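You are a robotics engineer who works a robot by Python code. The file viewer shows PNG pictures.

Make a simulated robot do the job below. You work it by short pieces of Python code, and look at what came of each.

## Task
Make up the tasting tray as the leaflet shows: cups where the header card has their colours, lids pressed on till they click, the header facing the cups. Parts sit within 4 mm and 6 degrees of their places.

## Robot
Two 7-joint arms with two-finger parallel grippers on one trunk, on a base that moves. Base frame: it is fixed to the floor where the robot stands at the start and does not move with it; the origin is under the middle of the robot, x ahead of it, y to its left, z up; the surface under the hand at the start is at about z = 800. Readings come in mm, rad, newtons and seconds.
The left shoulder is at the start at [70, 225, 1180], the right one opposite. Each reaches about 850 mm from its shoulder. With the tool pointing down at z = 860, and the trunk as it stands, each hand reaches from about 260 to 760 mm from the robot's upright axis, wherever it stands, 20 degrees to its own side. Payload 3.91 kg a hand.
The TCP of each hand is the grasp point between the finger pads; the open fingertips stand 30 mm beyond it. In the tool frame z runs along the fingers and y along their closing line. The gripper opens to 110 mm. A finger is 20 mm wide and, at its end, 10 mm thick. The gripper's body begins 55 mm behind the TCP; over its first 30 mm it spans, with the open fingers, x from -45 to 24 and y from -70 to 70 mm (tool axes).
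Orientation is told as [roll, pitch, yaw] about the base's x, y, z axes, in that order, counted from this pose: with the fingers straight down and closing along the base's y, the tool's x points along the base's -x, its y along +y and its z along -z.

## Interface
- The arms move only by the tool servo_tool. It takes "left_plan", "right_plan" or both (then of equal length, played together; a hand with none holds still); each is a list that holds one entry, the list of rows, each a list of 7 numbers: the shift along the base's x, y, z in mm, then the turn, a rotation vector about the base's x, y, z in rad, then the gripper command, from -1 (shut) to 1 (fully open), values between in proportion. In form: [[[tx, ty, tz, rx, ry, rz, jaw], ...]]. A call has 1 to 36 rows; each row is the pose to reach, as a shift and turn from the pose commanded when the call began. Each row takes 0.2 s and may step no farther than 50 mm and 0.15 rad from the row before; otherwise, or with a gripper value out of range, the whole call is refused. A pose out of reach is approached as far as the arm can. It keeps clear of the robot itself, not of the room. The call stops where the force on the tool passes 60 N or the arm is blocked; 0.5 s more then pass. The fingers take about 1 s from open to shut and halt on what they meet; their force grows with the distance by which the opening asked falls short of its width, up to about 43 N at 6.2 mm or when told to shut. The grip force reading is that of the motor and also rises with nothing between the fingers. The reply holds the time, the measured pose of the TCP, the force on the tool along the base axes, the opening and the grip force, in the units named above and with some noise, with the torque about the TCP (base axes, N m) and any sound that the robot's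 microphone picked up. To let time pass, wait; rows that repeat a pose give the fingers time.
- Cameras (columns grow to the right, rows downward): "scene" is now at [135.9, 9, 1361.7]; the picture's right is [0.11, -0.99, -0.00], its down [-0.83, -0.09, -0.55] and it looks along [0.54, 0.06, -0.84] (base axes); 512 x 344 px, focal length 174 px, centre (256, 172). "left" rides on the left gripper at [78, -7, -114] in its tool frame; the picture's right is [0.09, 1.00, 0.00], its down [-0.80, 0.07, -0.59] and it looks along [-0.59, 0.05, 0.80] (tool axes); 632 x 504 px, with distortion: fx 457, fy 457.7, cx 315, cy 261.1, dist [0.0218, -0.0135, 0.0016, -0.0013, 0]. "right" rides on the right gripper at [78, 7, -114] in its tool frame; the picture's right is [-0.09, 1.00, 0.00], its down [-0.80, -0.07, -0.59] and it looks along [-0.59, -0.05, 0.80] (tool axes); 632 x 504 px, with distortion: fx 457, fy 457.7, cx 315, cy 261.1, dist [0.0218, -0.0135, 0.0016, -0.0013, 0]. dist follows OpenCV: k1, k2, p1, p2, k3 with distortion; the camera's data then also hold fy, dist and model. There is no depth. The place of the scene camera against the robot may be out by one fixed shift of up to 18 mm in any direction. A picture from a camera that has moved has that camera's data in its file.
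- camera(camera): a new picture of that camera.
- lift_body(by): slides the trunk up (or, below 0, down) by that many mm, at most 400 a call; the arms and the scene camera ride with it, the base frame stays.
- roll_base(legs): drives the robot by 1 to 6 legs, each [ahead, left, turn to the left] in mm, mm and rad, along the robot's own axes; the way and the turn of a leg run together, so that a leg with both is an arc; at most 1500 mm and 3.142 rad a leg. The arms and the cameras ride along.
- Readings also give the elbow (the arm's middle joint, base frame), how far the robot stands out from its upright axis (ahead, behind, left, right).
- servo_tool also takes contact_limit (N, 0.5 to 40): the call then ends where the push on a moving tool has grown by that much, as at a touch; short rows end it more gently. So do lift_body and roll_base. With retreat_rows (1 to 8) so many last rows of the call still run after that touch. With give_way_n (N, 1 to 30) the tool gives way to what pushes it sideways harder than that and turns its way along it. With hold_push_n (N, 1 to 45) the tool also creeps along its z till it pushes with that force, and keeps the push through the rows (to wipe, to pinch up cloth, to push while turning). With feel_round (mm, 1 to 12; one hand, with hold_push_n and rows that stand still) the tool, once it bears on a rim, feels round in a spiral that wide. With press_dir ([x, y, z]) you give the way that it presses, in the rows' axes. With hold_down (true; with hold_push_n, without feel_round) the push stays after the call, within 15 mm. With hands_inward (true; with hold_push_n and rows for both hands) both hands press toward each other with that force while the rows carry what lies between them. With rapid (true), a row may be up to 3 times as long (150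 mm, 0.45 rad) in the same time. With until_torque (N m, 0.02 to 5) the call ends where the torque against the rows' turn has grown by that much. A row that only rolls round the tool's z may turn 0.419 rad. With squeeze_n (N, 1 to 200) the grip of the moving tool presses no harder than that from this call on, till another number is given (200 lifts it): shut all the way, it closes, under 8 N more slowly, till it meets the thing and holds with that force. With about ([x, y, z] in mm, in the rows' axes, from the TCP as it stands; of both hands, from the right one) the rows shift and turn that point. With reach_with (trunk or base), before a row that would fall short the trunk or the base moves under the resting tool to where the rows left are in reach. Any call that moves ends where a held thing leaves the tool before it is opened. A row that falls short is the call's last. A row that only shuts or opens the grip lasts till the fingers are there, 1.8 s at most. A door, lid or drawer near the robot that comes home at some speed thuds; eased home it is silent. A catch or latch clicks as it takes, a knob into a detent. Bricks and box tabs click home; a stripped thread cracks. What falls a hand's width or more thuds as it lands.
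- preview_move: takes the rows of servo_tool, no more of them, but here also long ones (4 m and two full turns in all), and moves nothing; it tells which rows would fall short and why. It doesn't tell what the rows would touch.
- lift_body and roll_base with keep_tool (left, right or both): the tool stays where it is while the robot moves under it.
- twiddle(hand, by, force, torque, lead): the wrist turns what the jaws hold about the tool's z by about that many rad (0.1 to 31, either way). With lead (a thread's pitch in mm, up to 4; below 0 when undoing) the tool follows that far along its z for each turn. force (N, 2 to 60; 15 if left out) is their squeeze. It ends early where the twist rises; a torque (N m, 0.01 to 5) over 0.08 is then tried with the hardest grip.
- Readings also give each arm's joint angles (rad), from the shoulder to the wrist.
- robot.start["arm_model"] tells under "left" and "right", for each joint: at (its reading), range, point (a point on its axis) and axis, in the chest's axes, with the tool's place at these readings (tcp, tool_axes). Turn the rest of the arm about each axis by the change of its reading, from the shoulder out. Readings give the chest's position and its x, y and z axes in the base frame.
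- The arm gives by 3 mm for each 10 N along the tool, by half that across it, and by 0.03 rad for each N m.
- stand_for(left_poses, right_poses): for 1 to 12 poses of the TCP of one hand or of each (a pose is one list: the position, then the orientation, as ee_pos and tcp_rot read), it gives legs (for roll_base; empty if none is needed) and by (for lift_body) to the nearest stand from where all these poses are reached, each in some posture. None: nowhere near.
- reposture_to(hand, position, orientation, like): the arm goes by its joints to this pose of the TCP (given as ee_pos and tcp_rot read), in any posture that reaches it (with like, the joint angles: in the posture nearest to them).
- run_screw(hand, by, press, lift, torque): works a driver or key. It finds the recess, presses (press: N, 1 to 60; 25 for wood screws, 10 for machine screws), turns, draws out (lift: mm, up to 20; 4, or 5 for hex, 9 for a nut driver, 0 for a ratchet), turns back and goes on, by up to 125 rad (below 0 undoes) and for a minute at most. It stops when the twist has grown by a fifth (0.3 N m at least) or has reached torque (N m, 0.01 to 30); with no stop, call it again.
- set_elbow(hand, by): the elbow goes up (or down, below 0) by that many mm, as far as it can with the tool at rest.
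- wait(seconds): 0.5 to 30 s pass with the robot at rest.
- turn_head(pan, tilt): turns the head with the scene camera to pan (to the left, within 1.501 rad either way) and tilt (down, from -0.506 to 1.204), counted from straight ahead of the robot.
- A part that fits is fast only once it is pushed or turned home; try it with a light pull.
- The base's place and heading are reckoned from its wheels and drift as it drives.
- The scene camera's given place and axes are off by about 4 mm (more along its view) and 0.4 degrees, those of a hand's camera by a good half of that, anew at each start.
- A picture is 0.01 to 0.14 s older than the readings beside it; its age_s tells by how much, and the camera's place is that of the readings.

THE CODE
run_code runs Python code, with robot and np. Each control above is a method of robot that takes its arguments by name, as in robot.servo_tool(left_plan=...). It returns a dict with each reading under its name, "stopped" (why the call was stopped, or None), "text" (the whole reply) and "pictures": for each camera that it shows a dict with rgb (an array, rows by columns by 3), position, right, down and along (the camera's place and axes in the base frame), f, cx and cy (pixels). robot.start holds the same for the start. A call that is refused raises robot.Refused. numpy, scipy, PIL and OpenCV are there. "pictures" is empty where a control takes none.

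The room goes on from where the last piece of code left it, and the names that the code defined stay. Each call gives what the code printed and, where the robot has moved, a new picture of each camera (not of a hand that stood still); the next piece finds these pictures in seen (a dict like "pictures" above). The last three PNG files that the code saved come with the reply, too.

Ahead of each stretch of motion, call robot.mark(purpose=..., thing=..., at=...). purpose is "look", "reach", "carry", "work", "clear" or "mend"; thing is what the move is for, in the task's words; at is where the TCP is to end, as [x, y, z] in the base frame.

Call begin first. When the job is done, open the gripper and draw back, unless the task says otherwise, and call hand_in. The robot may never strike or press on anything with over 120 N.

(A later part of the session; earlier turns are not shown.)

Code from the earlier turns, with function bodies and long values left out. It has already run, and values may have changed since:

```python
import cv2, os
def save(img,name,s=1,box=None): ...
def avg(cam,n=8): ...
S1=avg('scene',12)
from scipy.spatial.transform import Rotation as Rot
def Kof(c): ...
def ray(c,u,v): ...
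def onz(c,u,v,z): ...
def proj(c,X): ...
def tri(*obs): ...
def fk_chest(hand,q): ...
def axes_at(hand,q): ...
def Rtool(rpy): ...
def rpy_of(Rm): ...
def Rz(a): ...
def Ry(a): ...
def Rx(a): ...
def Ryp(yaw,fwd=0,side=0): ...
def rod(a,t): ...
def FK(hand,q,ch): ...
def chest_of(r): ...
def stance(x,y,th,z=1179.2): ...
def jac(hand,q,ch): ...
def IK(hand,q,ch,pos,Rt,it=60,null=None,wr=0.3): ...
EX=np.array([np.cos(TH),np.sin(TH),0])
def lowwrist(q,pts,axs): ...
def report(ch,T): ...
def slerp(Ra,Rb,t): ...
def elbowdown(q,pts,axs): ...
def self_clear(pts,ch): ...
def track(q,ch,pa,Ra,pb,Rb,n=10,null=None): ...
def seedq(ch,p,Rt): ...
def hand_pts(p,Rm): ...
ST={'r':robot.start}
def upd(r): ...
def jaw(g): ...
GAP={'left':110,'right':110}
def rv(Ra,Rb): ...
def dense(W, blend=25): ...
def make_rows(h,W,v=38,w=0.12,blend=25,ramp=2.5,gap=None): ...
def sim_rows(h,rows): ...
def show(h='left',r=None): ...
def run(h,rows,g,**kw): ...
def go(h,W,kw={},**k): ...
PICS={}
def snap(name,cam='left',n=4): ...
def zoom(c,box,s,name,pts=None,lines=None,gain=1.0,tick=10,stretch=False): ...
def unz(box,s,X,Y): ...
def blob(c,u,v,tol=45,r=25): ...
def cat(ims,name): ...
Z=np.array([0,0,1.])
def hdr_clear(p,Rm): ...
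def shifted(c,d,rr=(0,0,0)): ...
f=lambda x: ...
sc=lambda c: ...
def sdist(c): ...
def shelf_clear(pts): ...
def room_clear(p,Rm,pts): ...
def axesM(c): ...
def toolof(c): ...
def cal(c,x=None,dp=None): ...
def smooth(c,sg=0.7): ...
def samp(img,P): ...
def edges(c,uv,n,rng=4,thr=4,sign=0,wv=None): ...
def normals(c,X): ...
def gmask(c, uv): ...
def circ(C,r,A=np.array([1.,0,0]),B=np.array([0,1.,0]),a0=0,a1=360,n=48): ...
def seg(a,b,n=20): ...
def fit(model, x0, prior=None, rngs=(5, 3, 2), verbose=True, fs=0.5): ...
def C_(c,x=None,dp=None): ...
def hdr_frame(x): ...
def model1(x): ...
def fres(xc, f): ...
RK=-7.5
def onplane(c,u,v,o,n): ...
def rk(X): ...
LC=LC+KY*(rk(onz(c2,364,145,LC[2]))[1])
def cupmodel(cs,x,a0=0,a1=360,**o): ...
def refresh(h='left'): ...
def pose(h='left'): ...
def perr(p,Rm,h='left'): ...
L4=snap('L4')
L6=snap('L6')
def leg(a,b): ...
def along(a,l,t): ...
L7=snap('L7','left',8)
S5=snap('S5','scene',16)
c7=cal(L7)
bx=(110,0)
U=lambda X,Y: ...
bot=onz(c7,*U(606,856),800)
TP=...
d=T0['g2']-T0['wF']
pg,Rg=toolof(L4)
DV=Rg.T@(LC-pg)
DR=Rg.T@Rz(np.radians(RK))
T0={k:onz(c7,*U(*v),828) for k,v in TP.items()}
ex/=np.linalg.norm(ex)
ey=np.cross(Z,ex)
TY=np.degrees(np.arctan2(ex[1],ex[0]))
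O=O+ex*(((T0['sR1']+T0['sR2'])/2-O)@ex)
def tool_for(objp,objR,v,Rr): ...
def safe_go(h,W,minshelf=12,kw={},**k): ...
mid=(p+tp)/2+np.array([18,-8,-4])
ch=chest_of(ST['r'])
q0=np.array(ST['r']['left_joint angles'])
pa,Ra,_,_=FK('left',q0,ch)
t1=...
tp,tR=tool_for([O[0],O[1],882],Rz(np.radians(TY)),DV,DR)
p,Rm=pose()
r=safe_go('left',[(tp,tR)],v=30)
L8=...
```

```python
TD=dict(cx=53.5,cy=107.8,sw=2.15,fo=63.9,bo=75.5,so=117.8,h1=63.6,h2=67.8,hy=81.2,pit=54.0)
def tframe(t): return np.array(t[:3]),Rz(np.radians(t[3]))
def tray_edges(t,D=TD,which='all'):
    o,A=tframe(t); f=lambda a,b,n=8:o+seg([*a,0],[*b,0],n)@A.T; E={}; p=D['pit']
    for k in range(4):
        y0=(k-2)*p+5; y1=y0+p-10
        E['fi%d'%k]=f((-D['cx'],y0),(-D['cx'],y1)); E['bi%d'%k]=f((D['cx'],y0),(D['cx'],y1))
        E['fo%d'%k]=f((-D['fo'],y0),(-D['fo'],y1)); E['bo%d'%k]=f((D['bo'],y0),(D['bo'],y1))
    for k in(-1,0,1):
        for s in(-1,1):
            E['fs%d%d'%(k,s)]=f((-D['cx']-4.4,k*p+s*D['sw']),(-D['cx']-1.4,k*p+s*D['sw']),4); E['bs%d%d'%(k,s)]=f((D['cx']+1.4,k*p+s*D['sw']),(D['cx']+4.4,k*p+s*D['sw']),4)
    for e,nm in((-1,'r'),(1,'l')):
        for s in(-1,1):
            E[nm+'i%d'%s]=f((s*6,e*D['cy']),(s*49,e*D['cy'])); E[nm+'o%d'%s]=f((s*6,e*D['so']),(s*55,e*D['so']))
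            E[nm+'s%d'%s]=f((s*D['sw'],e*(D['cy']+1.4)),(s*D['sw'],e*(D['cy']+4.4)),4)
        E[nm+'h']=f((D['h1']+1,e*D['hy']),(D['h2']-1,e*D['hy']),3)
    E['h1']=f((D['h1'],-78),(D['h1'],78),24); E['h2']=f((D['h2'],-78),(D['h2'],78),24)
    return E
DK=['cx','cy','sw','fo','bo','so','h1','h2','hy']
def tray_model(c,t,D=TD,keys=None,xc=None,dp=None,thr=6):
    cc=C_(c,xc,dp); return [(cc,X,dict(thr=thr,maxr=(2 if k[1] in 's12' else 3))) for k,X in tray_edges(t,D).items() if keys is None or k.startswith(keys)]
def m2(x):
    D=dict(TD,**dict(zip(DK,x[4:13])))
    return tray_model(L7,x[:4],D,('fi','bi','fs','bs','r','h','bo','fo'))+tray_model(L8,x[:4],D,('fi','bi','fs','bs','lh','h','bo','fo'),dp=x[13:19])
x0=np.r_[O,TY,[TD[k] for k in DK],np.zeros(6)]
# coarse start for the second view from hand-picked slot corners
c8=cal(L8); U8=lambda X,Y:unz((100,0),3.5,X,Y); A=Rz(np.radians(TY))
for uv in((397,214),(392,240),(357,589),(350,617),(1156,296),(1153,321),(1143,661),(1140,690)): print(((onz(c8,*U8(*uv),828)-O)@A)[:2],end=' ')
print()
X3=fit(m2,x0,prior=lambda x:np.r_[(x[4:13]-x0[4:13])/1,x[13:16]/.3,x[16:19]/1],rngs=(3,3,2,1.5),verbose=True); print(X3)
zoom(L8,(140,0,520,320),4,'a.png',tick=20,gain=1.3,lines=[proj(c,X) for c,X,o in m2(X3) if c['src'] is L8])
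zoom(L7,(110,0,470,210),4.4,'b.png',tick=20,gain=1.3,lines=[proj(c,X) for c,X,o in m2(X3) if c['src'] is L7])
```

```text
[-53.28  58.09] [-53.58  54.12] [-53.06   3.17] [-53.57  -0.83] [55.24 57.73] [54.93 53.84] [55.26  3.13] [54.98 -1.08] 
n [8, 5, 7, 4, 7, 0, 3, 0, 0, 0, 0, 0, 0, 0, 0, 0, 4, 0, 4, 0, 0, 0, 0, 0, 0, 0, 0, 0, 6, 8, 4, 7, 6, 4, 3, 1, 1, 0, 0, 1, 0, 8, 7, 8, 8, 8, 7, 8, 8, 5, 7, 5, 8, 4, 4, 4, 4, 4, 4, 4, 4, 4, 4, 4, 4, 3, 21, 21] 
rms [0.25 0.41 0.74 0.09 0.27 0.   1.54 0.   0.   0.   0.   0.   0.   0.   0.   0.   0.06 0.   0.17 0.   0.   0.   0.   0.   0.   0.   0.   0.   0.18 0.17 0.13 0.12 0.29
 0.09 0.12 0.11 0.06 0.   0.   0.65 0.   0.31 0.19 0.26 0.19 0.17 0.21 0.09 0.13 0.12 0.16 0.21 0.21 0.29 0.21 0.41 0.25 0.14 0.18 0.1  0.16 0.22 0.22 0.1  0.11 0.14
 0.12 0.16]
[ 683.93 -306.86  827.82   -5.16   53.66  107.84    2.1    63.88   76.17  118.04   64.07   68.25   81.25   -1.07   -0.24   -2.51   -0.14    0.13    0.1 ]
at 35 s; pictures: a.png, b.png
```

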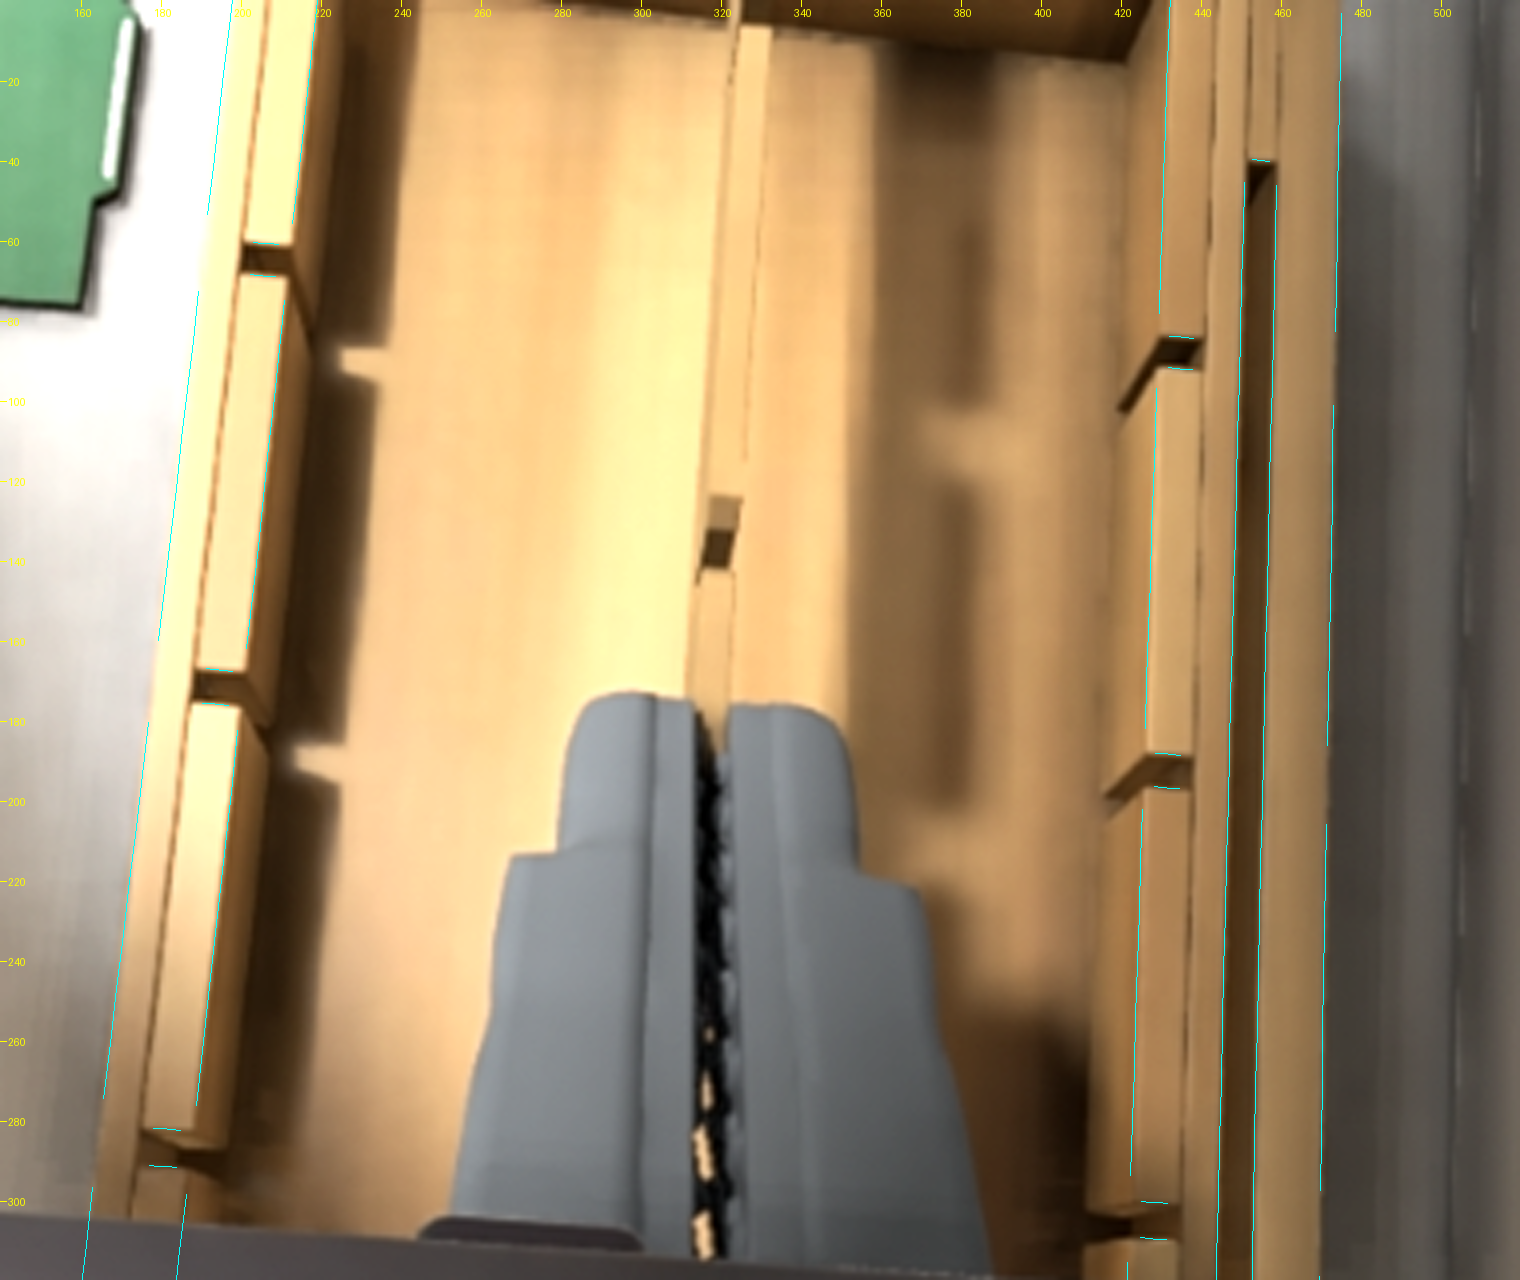

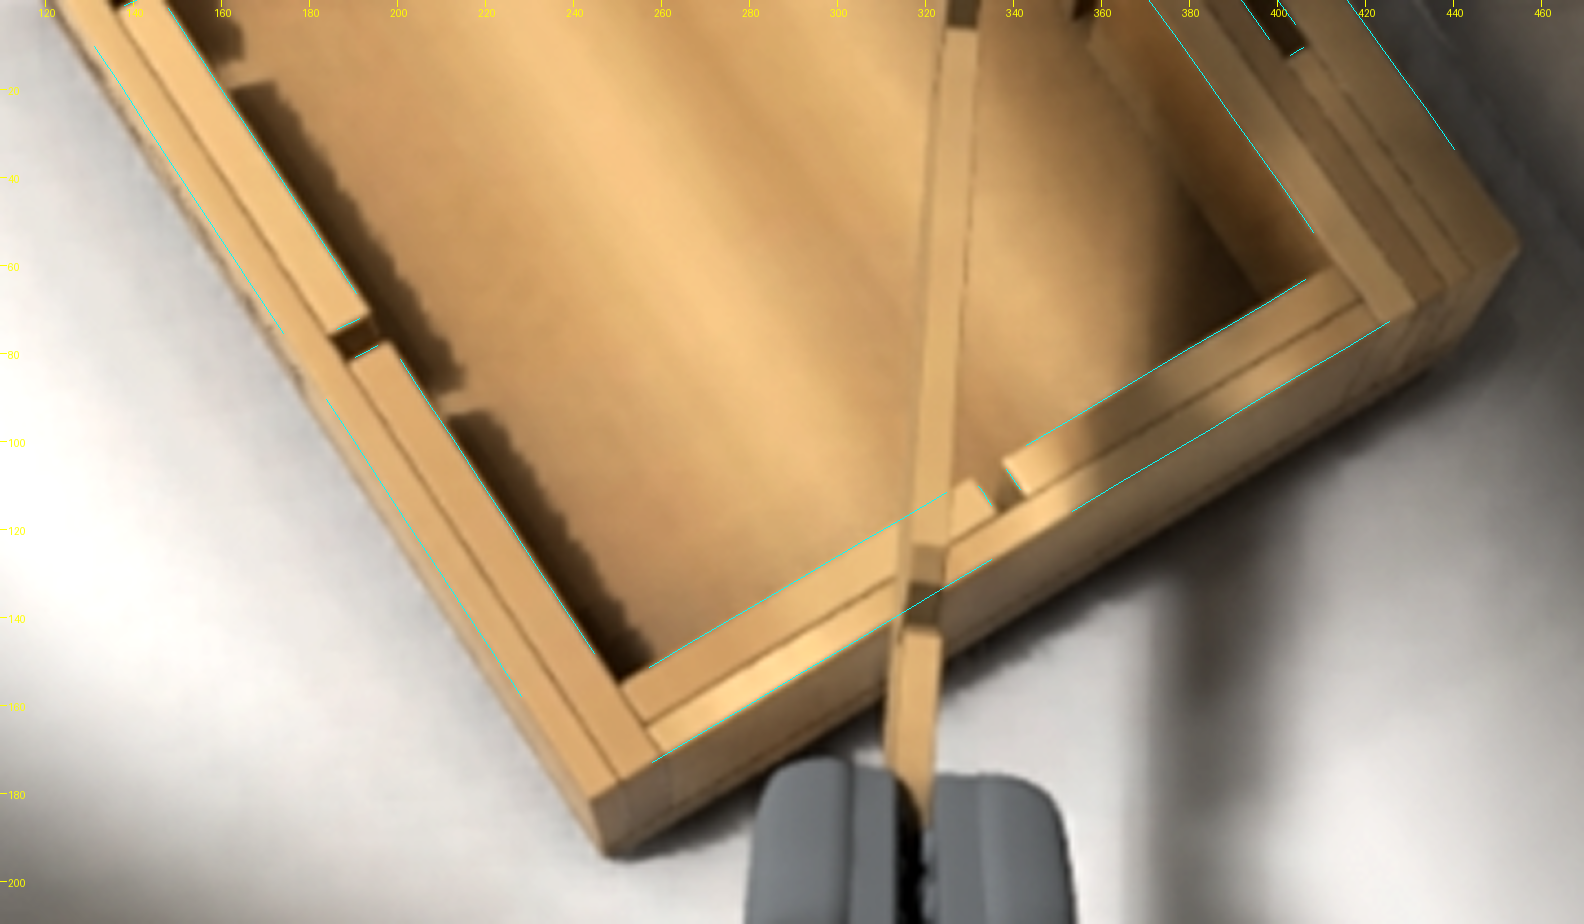

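```python
TD.update(dict(zip(DK,X3[4:13]))); TRAY=X3[:4].copy()
def held_frame(c,v,Rr):
    p,Rm=toolof(c); return p+Rm@v,Rm@Rr
def m3(x,cs=(L6,)):
    out=[]
    for c in cs:
        o,A=held_frame(c,DV+DR@[x[0],x[1],0],DR@Rz(x[2]/1000)@Ry(x[3]/1000)); cc=C_(c); f=lambda a,b,n:o+seg(a,b,n)@A.T; th=x[4]/2
        for a,b in((-13,-6),(8,46)):
            out.append((cc,f((th,a,0),(th,b,0),int((b-a)/1.5)),dict(thr=8,mask=False)))
        out.append((cc,f((-th,-14,-32),(-th,55,-32),40),dict(thr=8,mask=False)))
        out.append((cc,f((-1,-3.5,0),(1,-3.5,0),3),dict(thr=8,mask=False,maxr=2.5)))
        out.append((cc,f((-1,54-3.5,0),(1,54-3.5,0),3),dict(thr=8,mask=False,maxr=2.5)))
    return out
X4=fit(m3,[0,0,0,0,3],prior=lambda x:np.r_[x[3]/3,(x[4]-3)/.1],rngs=(4,3,2)); print(X4)
cat([zoom(L6,(295,0,345,100),11,None,gain=1.2,lines=[proj(c,X) for c,X,o in m3(X4)]),zoom(L6,(295,95,345,195),11,None,gain=1.2,lines=[proj(c,X) for c,X,o in m3(X4)]),zoom(L8,(295,95,345,195),11,None,gain=1.2,lines=[proj(c,X) for c,X,o in m3(X4,(L8,))])],'a.png')
def see_tray(c,t0=None,keys=('fi','bi','fs','bs','lh','rh','h','bo','fo','r','l'),rngs=(4,3,2,1.5),verbose=False,extra=None):
    # the tray's pose as this picture shows it (tilt of the view left nearly free)
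    t0=np.array(TRAY if t0 is None else t0,float)
    def m(x):
        M=tray_model(c,x[:4],keys=keys,dp=np.r_[0,0,0,x[4:6],0])
        return [(a,X,o) for a,X,o in M if extra is None or extra(X)]
    x=fit(m,np.r_[t0,0,0],prior=lambda x:np.r_[x[4:6]/1.5,(x[2]-t0[2])/3],rngs=rngs,verbose=verbose); return x,m
t8,m=see_tray(L8,keys=('fi','bi','fs','bs','lh','h','bo','fo')); print(t8)
def rel(c,t,v,Rr):
    p,Rm=toolof(c); Rm=Rot.from_rotvec([t[4]/1000,t[5]/1000,0]).as_matrix()@Rm; o,A=tframe(t)
    return A.T@(p+Rm@v-o), Rot.from_matrix(A.T@Rm@Rr).as_rotvec()*1000
DV2=DV+DR@[X4[0],X4[1],0]; DR2=DR@Rz(X4[2]/1000)@Ry(X4[3]/1000); print(DV2,DR2*1000); print(rel(L8,t8,DV2,DR2))
for uv in((508,60),(505,200),(502,300)): print((onz(cal(L8),*uv,802)-t8[:3])@tframe(t8)[1])
```

```text
n [4, 25, 34, 3, 3] 
rms [0.24 0.18 0.19 0.64 0.53]
[-0.75 -0.93  1.99  0.56  3.02]
[ 683.37 -306.08  823.3    -5.18    0.53   -0.26]
[20.32  0.03 39.55] [[  -1.83  708.62  705.59]
 [1000.      1.23    1.36]
 [   0.09  705.59 -708.62]]
(array([ 0.15, -0.1 , 60.55]), array([4.07, 1.55, 2.16]))
[109.55  92.21 -21.3 ]
[108.36   8.45 -21.3 ]
[106.99 -46.7  -21.3 ]
at 35 s; pictures: a.png
```

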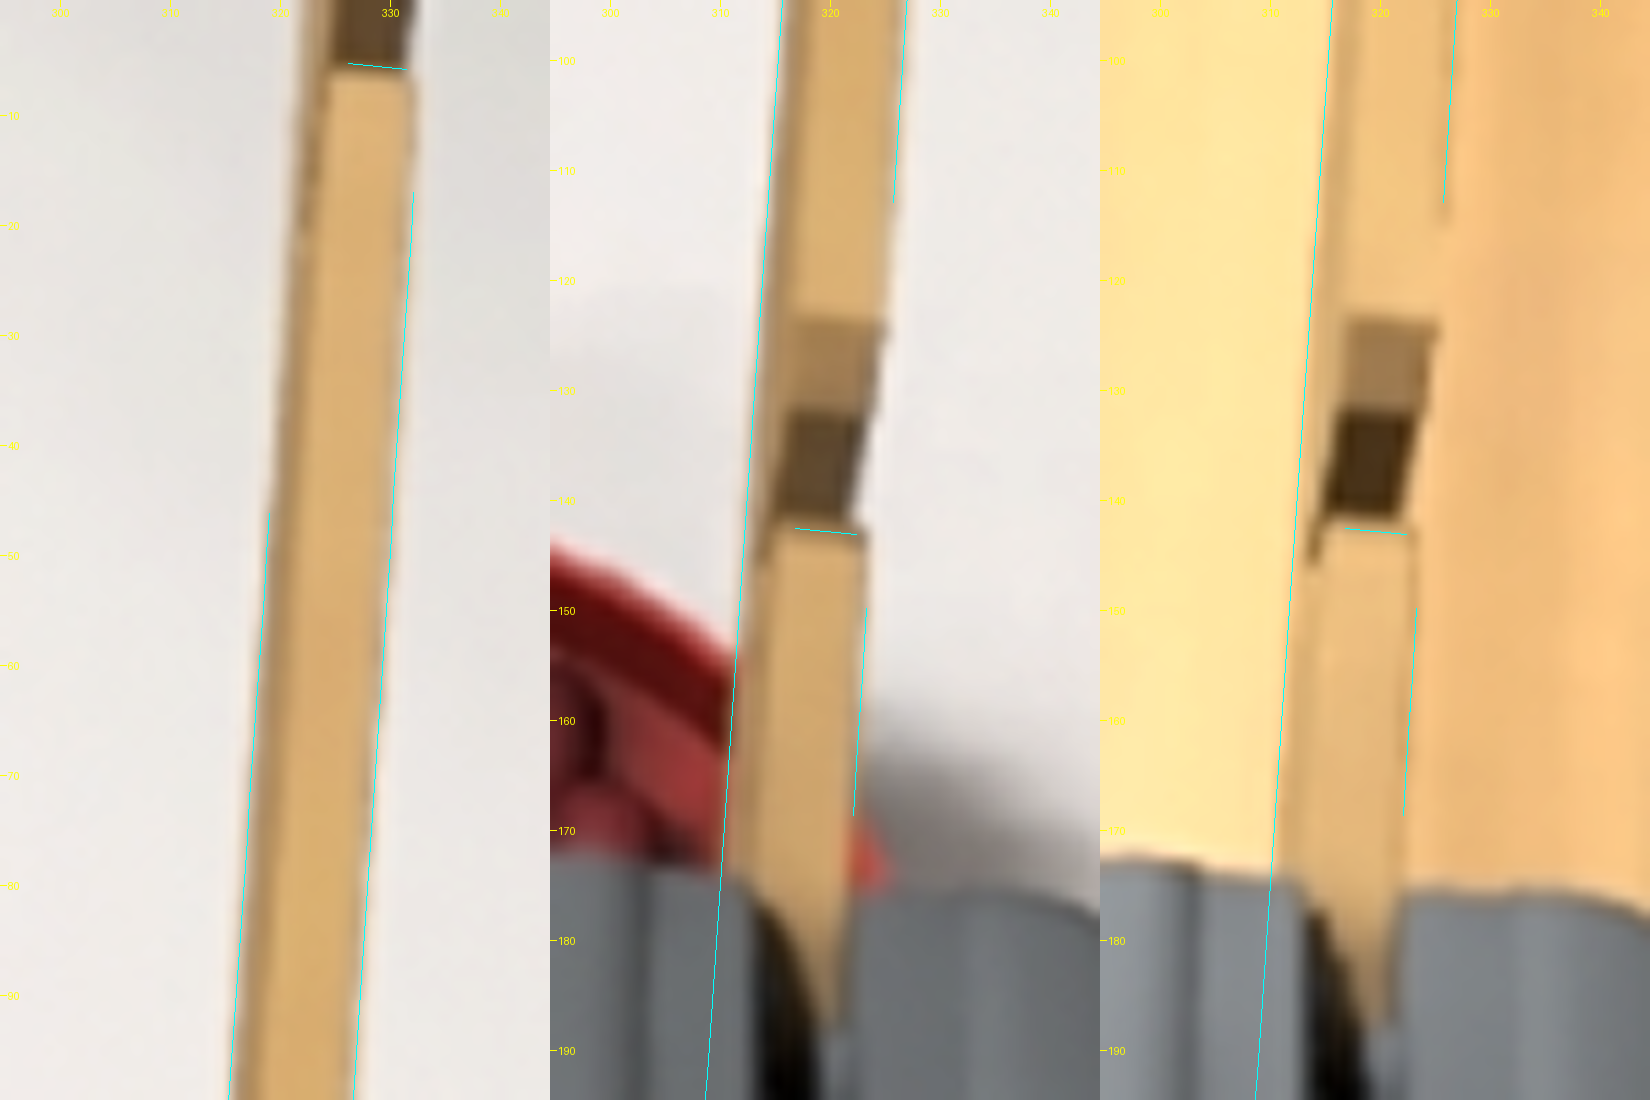

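```python
t8,m=see_tray(L8,t0=TRAY+[1.07,.24,2.5,0],keys=('fi','bi','fs','bs','lh','h','bo','fo'),rngs=(2,1.5),verbose=True); print(t8); print(rel(L8,t8,DV2,DR2))
t8b,m=see_tray(L8,keys=('fi','bi','fs','bs','lh','h','bo','fo'),verbose=True); print(t8b)
zoom(L8,(140,0,520,320),4,'a.png',tick=20,gain=1.3,lines=[proj(c,X) for c,X,o in m(t8b)])
print(onz(sc(S1),*unz((195,190),12,450,98),1156)@EX, onz(sc(S5),1200/3,327/3,1156)@EX, onz(sc(S5),1300/3,550/3,800)@EX,onz(sc(S5),600/3,487/3,800)@EX, onz(cal(L8),505,200,800)@EX)
```

```text
n [0, 0, 1, 0, 8, 7, 8, 8, 8, 7, 8, 8, 5, 7, 5, 8, 4, 4, 4, 4, 4, 4, 4, 4, 4, 4, 4, 4, 3, 21, 21] 
rms [0.   0.   0.69 0.   0.29 0.18 0.3  0.19 0.15 0.22 0.1  0.13 0.11 0.15 0.21 0.2  0.31 0.17 0.41 0.25 0.11 0.19 0.16 0.16 0.19 0.22 0.13 0.11 0.16 0.13 0.15]
[ 685.01 -306.6   830.37   -5.17    0.12   -0.06]
(array([-1.53,  0.27, 53.46]), array([3.64, 1.71, 1.9 ]))
n [1, 0, 1, 0, 8, 4, 8, 0, 8, 7, 8, 0, 5, 5, 6, 0, 4, 4, 4, 3, 0, 2, 0, 1, 0, 1, 2, 2, 0, 17, 21] 
rms [0.55 0.   0.33 0.   0.19 1.2  0.31 0.   0.23 1.01 0.34 0.   0.37 0.5  0.29 0.   0.21 0.48 0.87 0.65 0.   0.51 0.   1.07 0.   0.93 0.63 0.67 0.   0.32 0.13]
[ 683.37 -306.08  823.3    -5.18    0.53   -0.26]
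832.1540503897083 822.4657808465552 840.096260036078 817.8947187274005 823.8415723292776
at 35 s; pictures: a.png
```

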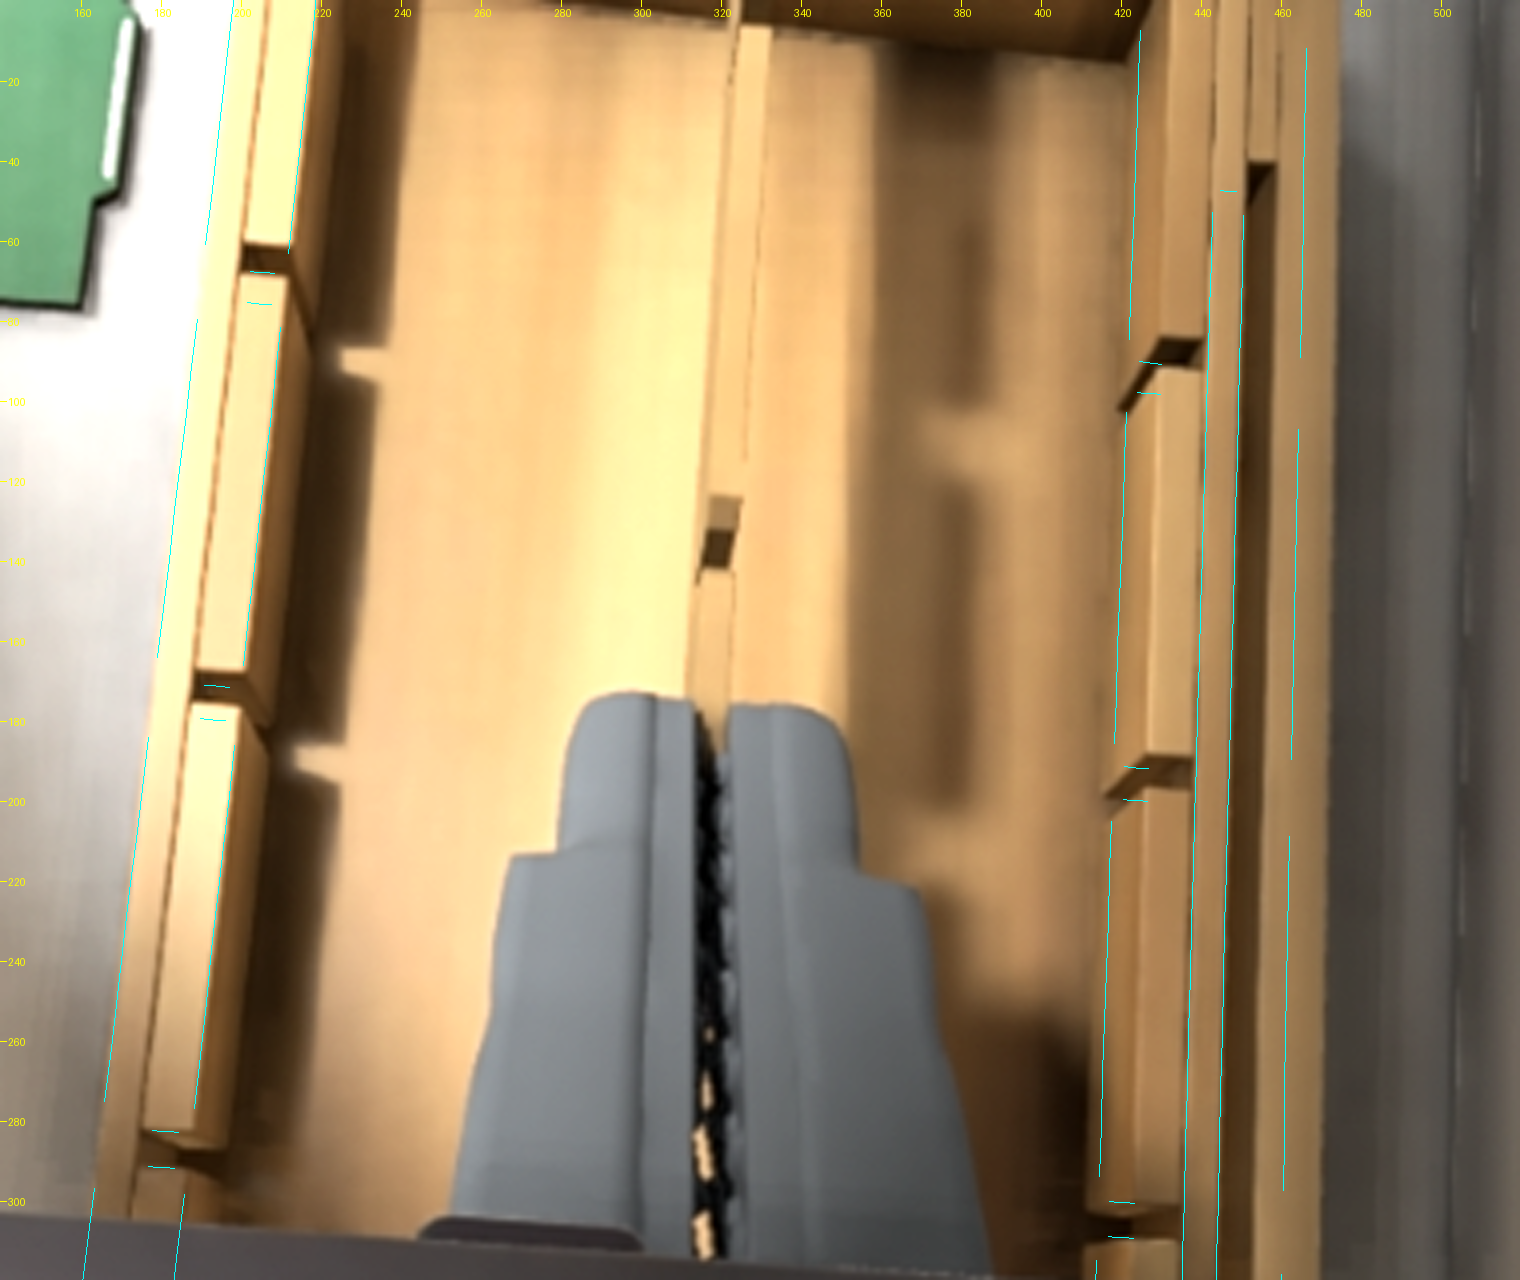

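```python
def coarse(c,curves,span,step,cap=25):
    # shift that lays the curves on edges
    cc=cal(c); img=smooth(c,1.0); X=np.vstack(curves); N=np.vstack([normals(cc,x)[1] for x in curves]); uv=proj(cc,X)
    ok=~gmask(c,uv)&(uv[:,0]>5)&(uv[:,0]<626)&(uv[:,1]>5); X=X[ok];N=N[ok]; uv=uv[ok]
    w=np.concatenate([np.full(len(x),3. if len(x)<=4 else 1.) for x in curves])[ok]
    gx=cv2.Sobel(img,cv2.CV_64F,1,0)/8; gy=cv2.Sobel(img,cv2.CV_64F,0,1)/8
    J=np.stack([proj(cc,X+e)-uv for e in np.eye(3)],-1); best=[]
    for d in np.stack(np.meshgrid(*[np.arange(-s,s+.01,t) for s,t in zip(span,step)]),-1).reshape(-1,3):
        Pp=uv+J@d; i=np.clip(np.round(Pp[:,1]).astype(int),0,503); j=np.clip(np.round(Pp[:,0]).astype(int),0,631)
        g=np.linalg.norm(gx[i,j]*N[:,:1]+gy[i,j]*N[:,1:],axis=1); best.append(((w*np.minimum(g,cap)).sum()/w.sum(),*d))
    best=np.array(best); return best[best[:,0].argmax()]
def find_tray(c,keys=('fi','bi','fs','bs','lh','rh','h','bo','fo','r','l'),span=(4,4,4),t0=None,extra=None):
    t0=np.array(TRAY if t0 is None else t0,float)
    b=coarse(c,[X for k,X in tray_edges(t0).items() if k.startswith(keys) and (extra is None or extra(X))],span,(.5,.5,.8))
    x,m=see_tray(c,t0+[*b[1:],0],keys,rngs=(2,1.5,1.5),extra=extra); return x,m
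K8=('fi','bi','fs','bs','lh','h','bo','fo')
t8,m=find_tray(L8,K8); print(t8); TRAY=t8[:4].copy()
def nudge(h,d,w,gap=None,n=3,about=None,hold=0,**kw):
    # shift d and turn w (mrad) of a held point, in base axes
    d=np.array(d,float); w=np.array(w,float)/1000; g=GAP[h] if gap is None else gap
    if about is not None: d=d-(Rot.from_rotvec(w).as_matrix()@about-about)
    f=(1-np.cos(np.pi*np.arange(1,n+1)/n))/2
    rows=[[float(a) for a in(*(d*t),*(w*t),jaw(g))] for t in f]; rows+= [rows[-1]]*hold
    return run(h,rows,g,**kw)
e,w=rel(L8,t8,DV2,DR2); A=tframe(t8)[1]
r=nudge('left',A@(np.array([0,0,36.])-e),-A@w,about=toolof(L8)[1]@DV2)
L9=snap('L9','left',6); t9,m=find_tray(L9,K8); print(t9,rel(L9,t9,DV2,DR2))
zoom(L9,(140,0,520,320),4,'a.png',tick=20,gain=1.3,lines=[proj(c,X) for c,X,o in m(t9)])
```

```text
[ 685.01 -306.6   830.37   -5.17    0.13   -0.06]
left t 36.4 pos [680.6, -349.9, 880.1] rpy [  0.6  44.7 -94.5] F [-0.6, 0.8, 0.2] M [-0.01, 0.0, 0.01] gap 1.4 42.7 stop None
   q [ 0.72  0.39 -0.55  0.81  0.12 -1.9  -1.02] elbow [408.7, -238.5, 1094.0] J5z 1026 shelf 54 chest [-8.5, -317.3, 1294.0]
   !! ["left joints allow a turn about the tool's z of: [2.967, -0.349]"]
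[ 684.21 -307.38  828.76   -5.14    0.13   -0.74] (array([-0.15, -0.09, 36.78]), array([-2.74, -5.47,  0.73]))
at 36 s; pictures: scene, left, a.png
```

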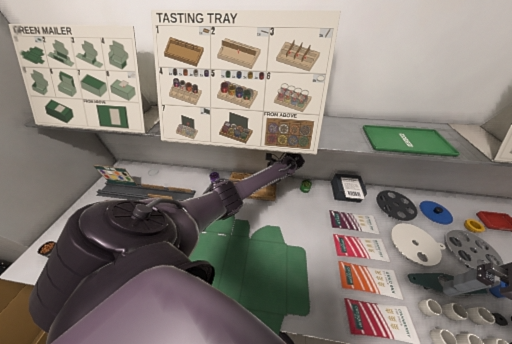

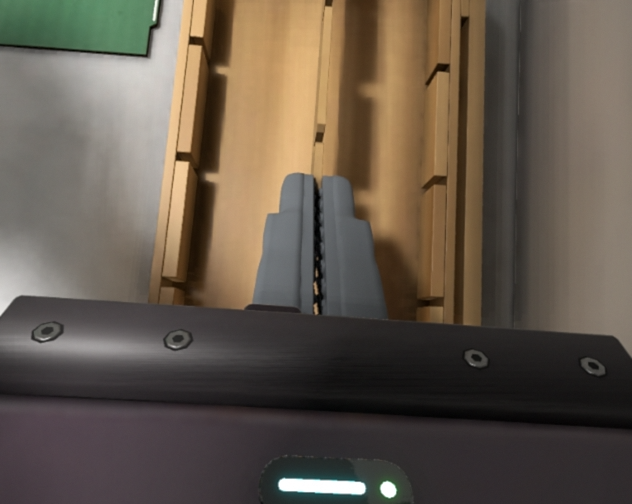

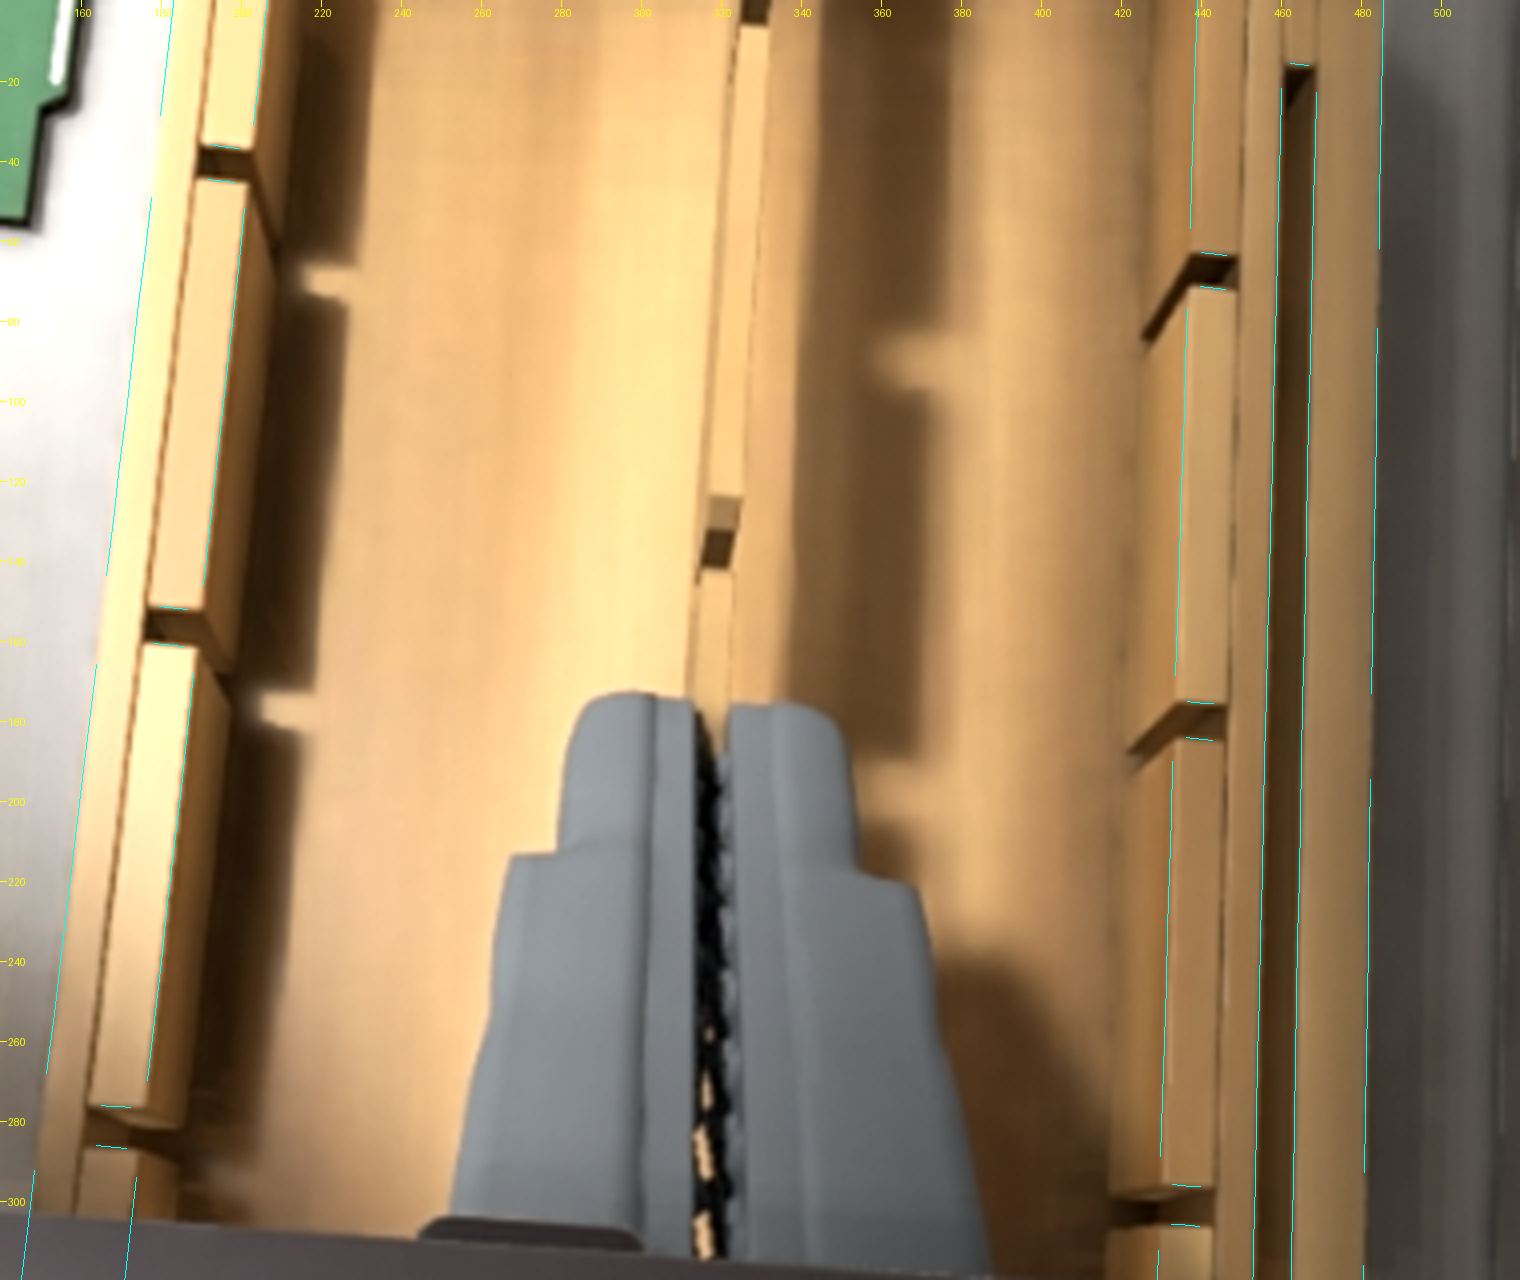

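```python
def down(h,dz,lim,step=2.5,d=(0,0),**kw):
    n=int(np.ceil(abs(dz)/step)); rows=[[float(d[0]*min(1,(i+1)/2)),float(d[1]*min(1,(i+1)/2)),float(-dz*(i+1)/n),0,0,0,jaw(GAP[h])] for i in range(n)]
    return run(h,rows,GAP[h],contact_limit=lim,**kw)
robot.mark(purpose="carry", thing="long divider", at=[680,-350,850])
r=down('left',32,4,step=2.5)
L10=snap('L10','left',6); t10,m=find_tray(L10,K8); print(t10,rel(L10,t10,DV2,DR2))
```

```text
left t 37.7 pos [681.3, -348.6, 874.3] rpy [  0.6  44.9 -94.8] F [-0.2, -0.5, 0.4] M [-0.05, 0.06, 0.0] gap 1.4 42.9 stop stopped in row 4 (left hand): the force on the tool changed by as much as was asked; the commanded pose now lies on the row's line, as far along as the tool got
   q [ 0.72  0.38 -0.55  0.78  0.11 -1.88 -1.02] elbow [404.7, -246.3, 1095.0] J5z 1022 shelf 56 chest [-7.5, -319.1, 1294.0]
   !! ["left joints allow a turn about the tool's z of: [2.967, -0.349]", "stopped in row 4 (left hand): the force on the tool changed by as much as was asked; the commanded pose now lies on the row's line, as far along as the tool got"]
[ 684.86 -306.24  829.88   -5.05    0.04    0.24] (array([ 1.73, -1.02, 32.28]), array([-2.92, -7.23, -1.58]))
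at 38 s; pictures: scene, left
```

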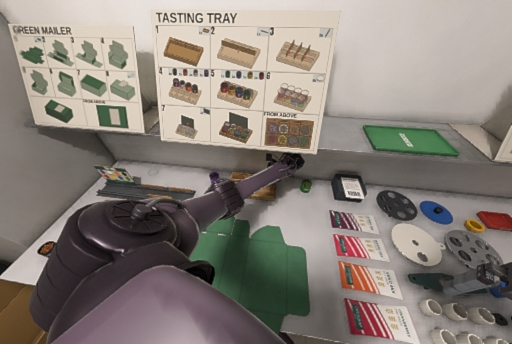

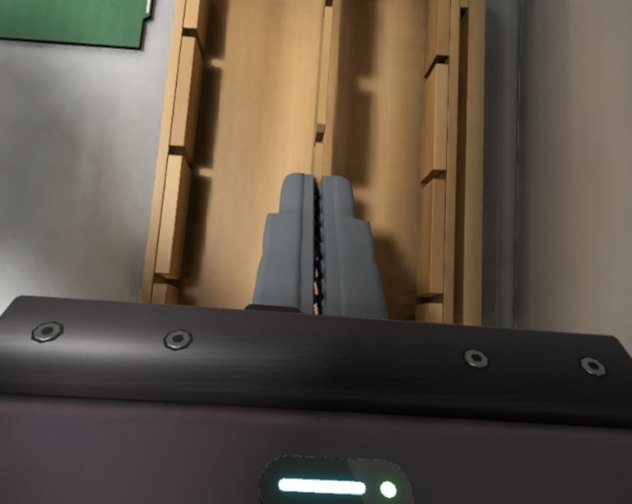

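```python
print(fit(lambda x:m3(x,(L10,)),X4,prior=lambda x:np.r_[x[3]/3,(x[4]-3)/.1],rngs=(2,1.5)))
def see(name,v,Rr,keys=K8,n=4,extra=None):
    c=snap(name,'left',n); t,m=find_tray(c,keys,extra=extra); e,w=rel(c,t,v,Rr); print('   tray',t,'rel',e,'mrad',w); return c,t,e,w
e,w=rel(L10,t10,DV2,DR2)
robot.mark(purpose="mend", thing="long divider", at=[679.5,-347.5,875.5])
r=nudge('left',A@(np.array([0,0,33.3])-e),A@np.array([0,3,-w[2]]),about=toolof(L10)[1]@DV2,n=2)
c,t,e,w=see('L11',DV2,DR2)
```

```text
n [3, 25, 31, 3, 3] 
rms [0.26 0.21 0.2  0.6  0.69]
[-0.98 -0.8   1.55 -2.24  2.91]
left t 38.6 pos [679.0, -348.4, 876.1] rpy [ -0.2  44.7 -95.2] F [0.4, 0.3, -0.1] M [0.0, -0.02, 0.0] gap 1.4 43.2 stop None
   q [ 0.72  0.39 -0.54  0.79  0.11 -1.89 -1.02] elbow [403.2, -241.2, 1093.9] J5z 1023 shelf 56 chest [-7.7, -318.9, 1294.0]
   !! ["left joints allow a turn about the tool's z of: [2.967, -0.349]"]
   tray [ 683.92 -306.64  829.54   -5.01    0.01   -0.09] rel [-0.44  0.8  32.75] mrad [-2.71  3.28 -0.37]
at 39 s; pictures: scene
```

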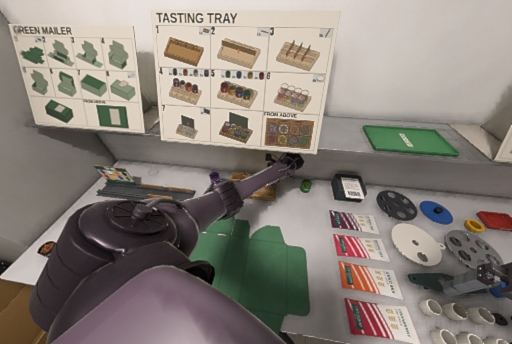

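```python
robot.mark(purpose="carry", thing="long divider", at=[680,-349,850])
r=nudge('left',A@np.array([0.4,-0.6,-2.5]),[0,0,0],n=2,hold=2)
c,t,e,w=see('L12',DV2,DR2)
```

```text
left t 39.4 pos [679.4, -348.6, 874.8] rpy [ -0.1  44.7 -95.2] F [-0.7, 1.4, 4.3] M [-0.16, 0.01, -0.03] gap 1.4 42.7 stop None
   q [ 0.73  0.38 -0.55  0.78  0.11 -1.88 -1.02] elbow [405.2, -243.8, 1091.7] J5z 1023 shelf 56 chest [-9.0, -317.8, 1294.0]
   !! ["left joints allow a turn about the tool's z of: [2.967, -0.349]"]
   tray [ 683.94 -307.33  828.87   -5.09   -0.01   -0.53] rel [-0.5  -0.54 32.27] mrad [-1.92  3.31 -1.8 ]
at 39 s; pictures: scene
```

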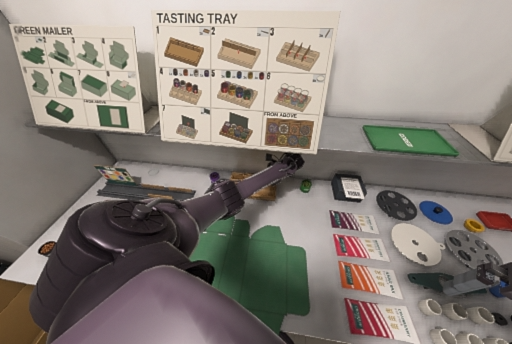

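```python
r=nudge('left',A@np.array([1.0,0.6,0.3]),[0,0,1.5],n=2,hold=2,about=toolof(c)[1]@DV2)
c,t,e,w=see('L13',DV2,DR2)
```

```text
left t 40.5 pos [681.2, -347.2, 874.1] rpy [ -0.1  44.6 -95.2] F [0.0, -0.9, 0.6] M [0.01, -0.02, 0.02] gap 1.4 43.2 stop None
   q [ 0.73  0.38 -0.55  0.77  0.11 -1.87 -1.02] elbow [402.8, -244.3, 1095.8] J5z 1020 shelf 57 chest [-7.1, -317.4, 1293.2]
   !! ["left joints allow a turn about the tool's z of: [2.967, -0.349]"]
   tray [ 685.23 -307.05  828.39   -5.16   -0.29    0.48] rel [ 0.76  0.24 30.24] mrad [-2.41  2.35 -1.29]
at 40 s; pictures: scene
```

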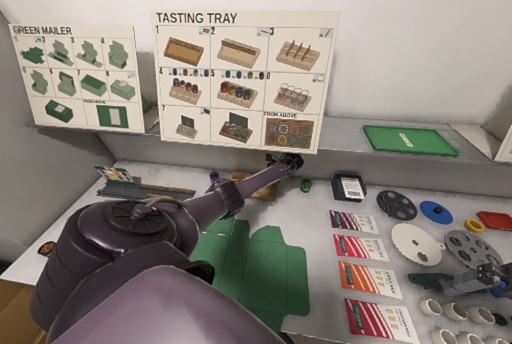

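```python
r=down('left',27,7,step=4,d=A[:2,:2]@[-0.4,0])
c,t,e,w=see('L14',DV2,DR2,keys=('fi','bi','fs','bs','h','bo','fo'))
```

```text
left t 42.3 pos [681.9, -347.6, 855.6] rpy [ -0.1  44.7 -95.2] F [1.0, -0.2, 1.4] M [0.02, -0.01, 0.06] gap 1.4 43.1 stop stopped in row 7 (left hand): the force on the tool changed by as much as was asked; the commanded pose now lies on the row's line, as far along as the tool got
   q [ 0.74  0.35 -0.55  0.68  0.1  -1.81 -1.  ] elbow [406.2, -255.9, 1095.8] J5z 1006 shelf 65 chest [-7.1, -317.4, 1293.1]
   !! ["left joints allow a turn about the tool's z of: [2.793, -0.524]", "stopped in row 7 (left hand): the force on the tool changed by as much as was asked; the commanded pose now lies on the row's line, as far along as the tool got"]
   tray [ 683.77 -306.62  829.13   -5.04   -0.15    0.11] rel [ 0.65  0.06 12.21] mrad [-2.09  3.02 -1.37]
at 42 s; pictures: scene, left
```

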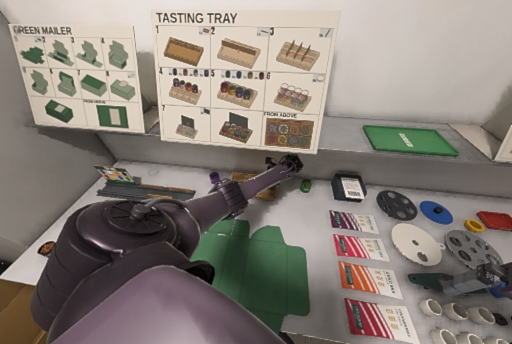

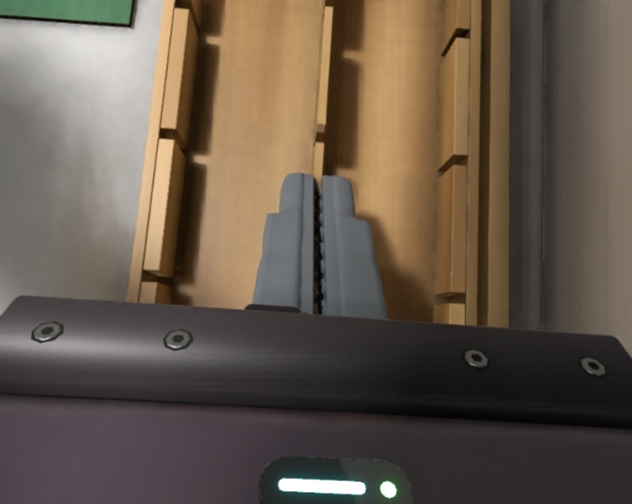

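```python
def floor_model(c,t,x):
    o,A=tframe(t); cc=C_(c,dp=np.r_[0,0,0,t[4:6],0]); f=lambda a,b,n:o+seg(a,b,n)@A.T
    return [(cc,f((-50,TD['cy'],-x[0]),(-6,TD['cy'],-x[0]),12),dict(thr=6)),(cc,f((6,TD['cy'],-x[0]),(50,TD['cy'],-x[0]),12),dict(thr=6))]
for d0 in (20,25): print(fit(lambda x:floor_model(L8,t8,x),[d0],rngs=(5,3)))
c8=cal(L8); o,A=tframe(t8)
for uv in((419.5,102),(416.5,199)): print((onplane(c8,*uv,o+A[:,0]*TD['cx'],A[:,0])-o)@A)
print((onplane(c8,421,15,o+A[:,0]*TD['cx'],A[:,0])-o)@A)
L14=PICS['L14']; zoom(L14,(140,0,520,320),4,'a.png',tick=20,gain=1.3)
```

```text
n [3, 10] 
rms [0.12 0.7 ]
[19.78]
n [3, 3] 
rms [1.15 0.94]
[20.61]
[ 53.66  54.81 -16.47]
[ 53.66   0.92 -15.42]
[ 53.66 108.53 -19.97]
at 42 s; pictures: a.png
```

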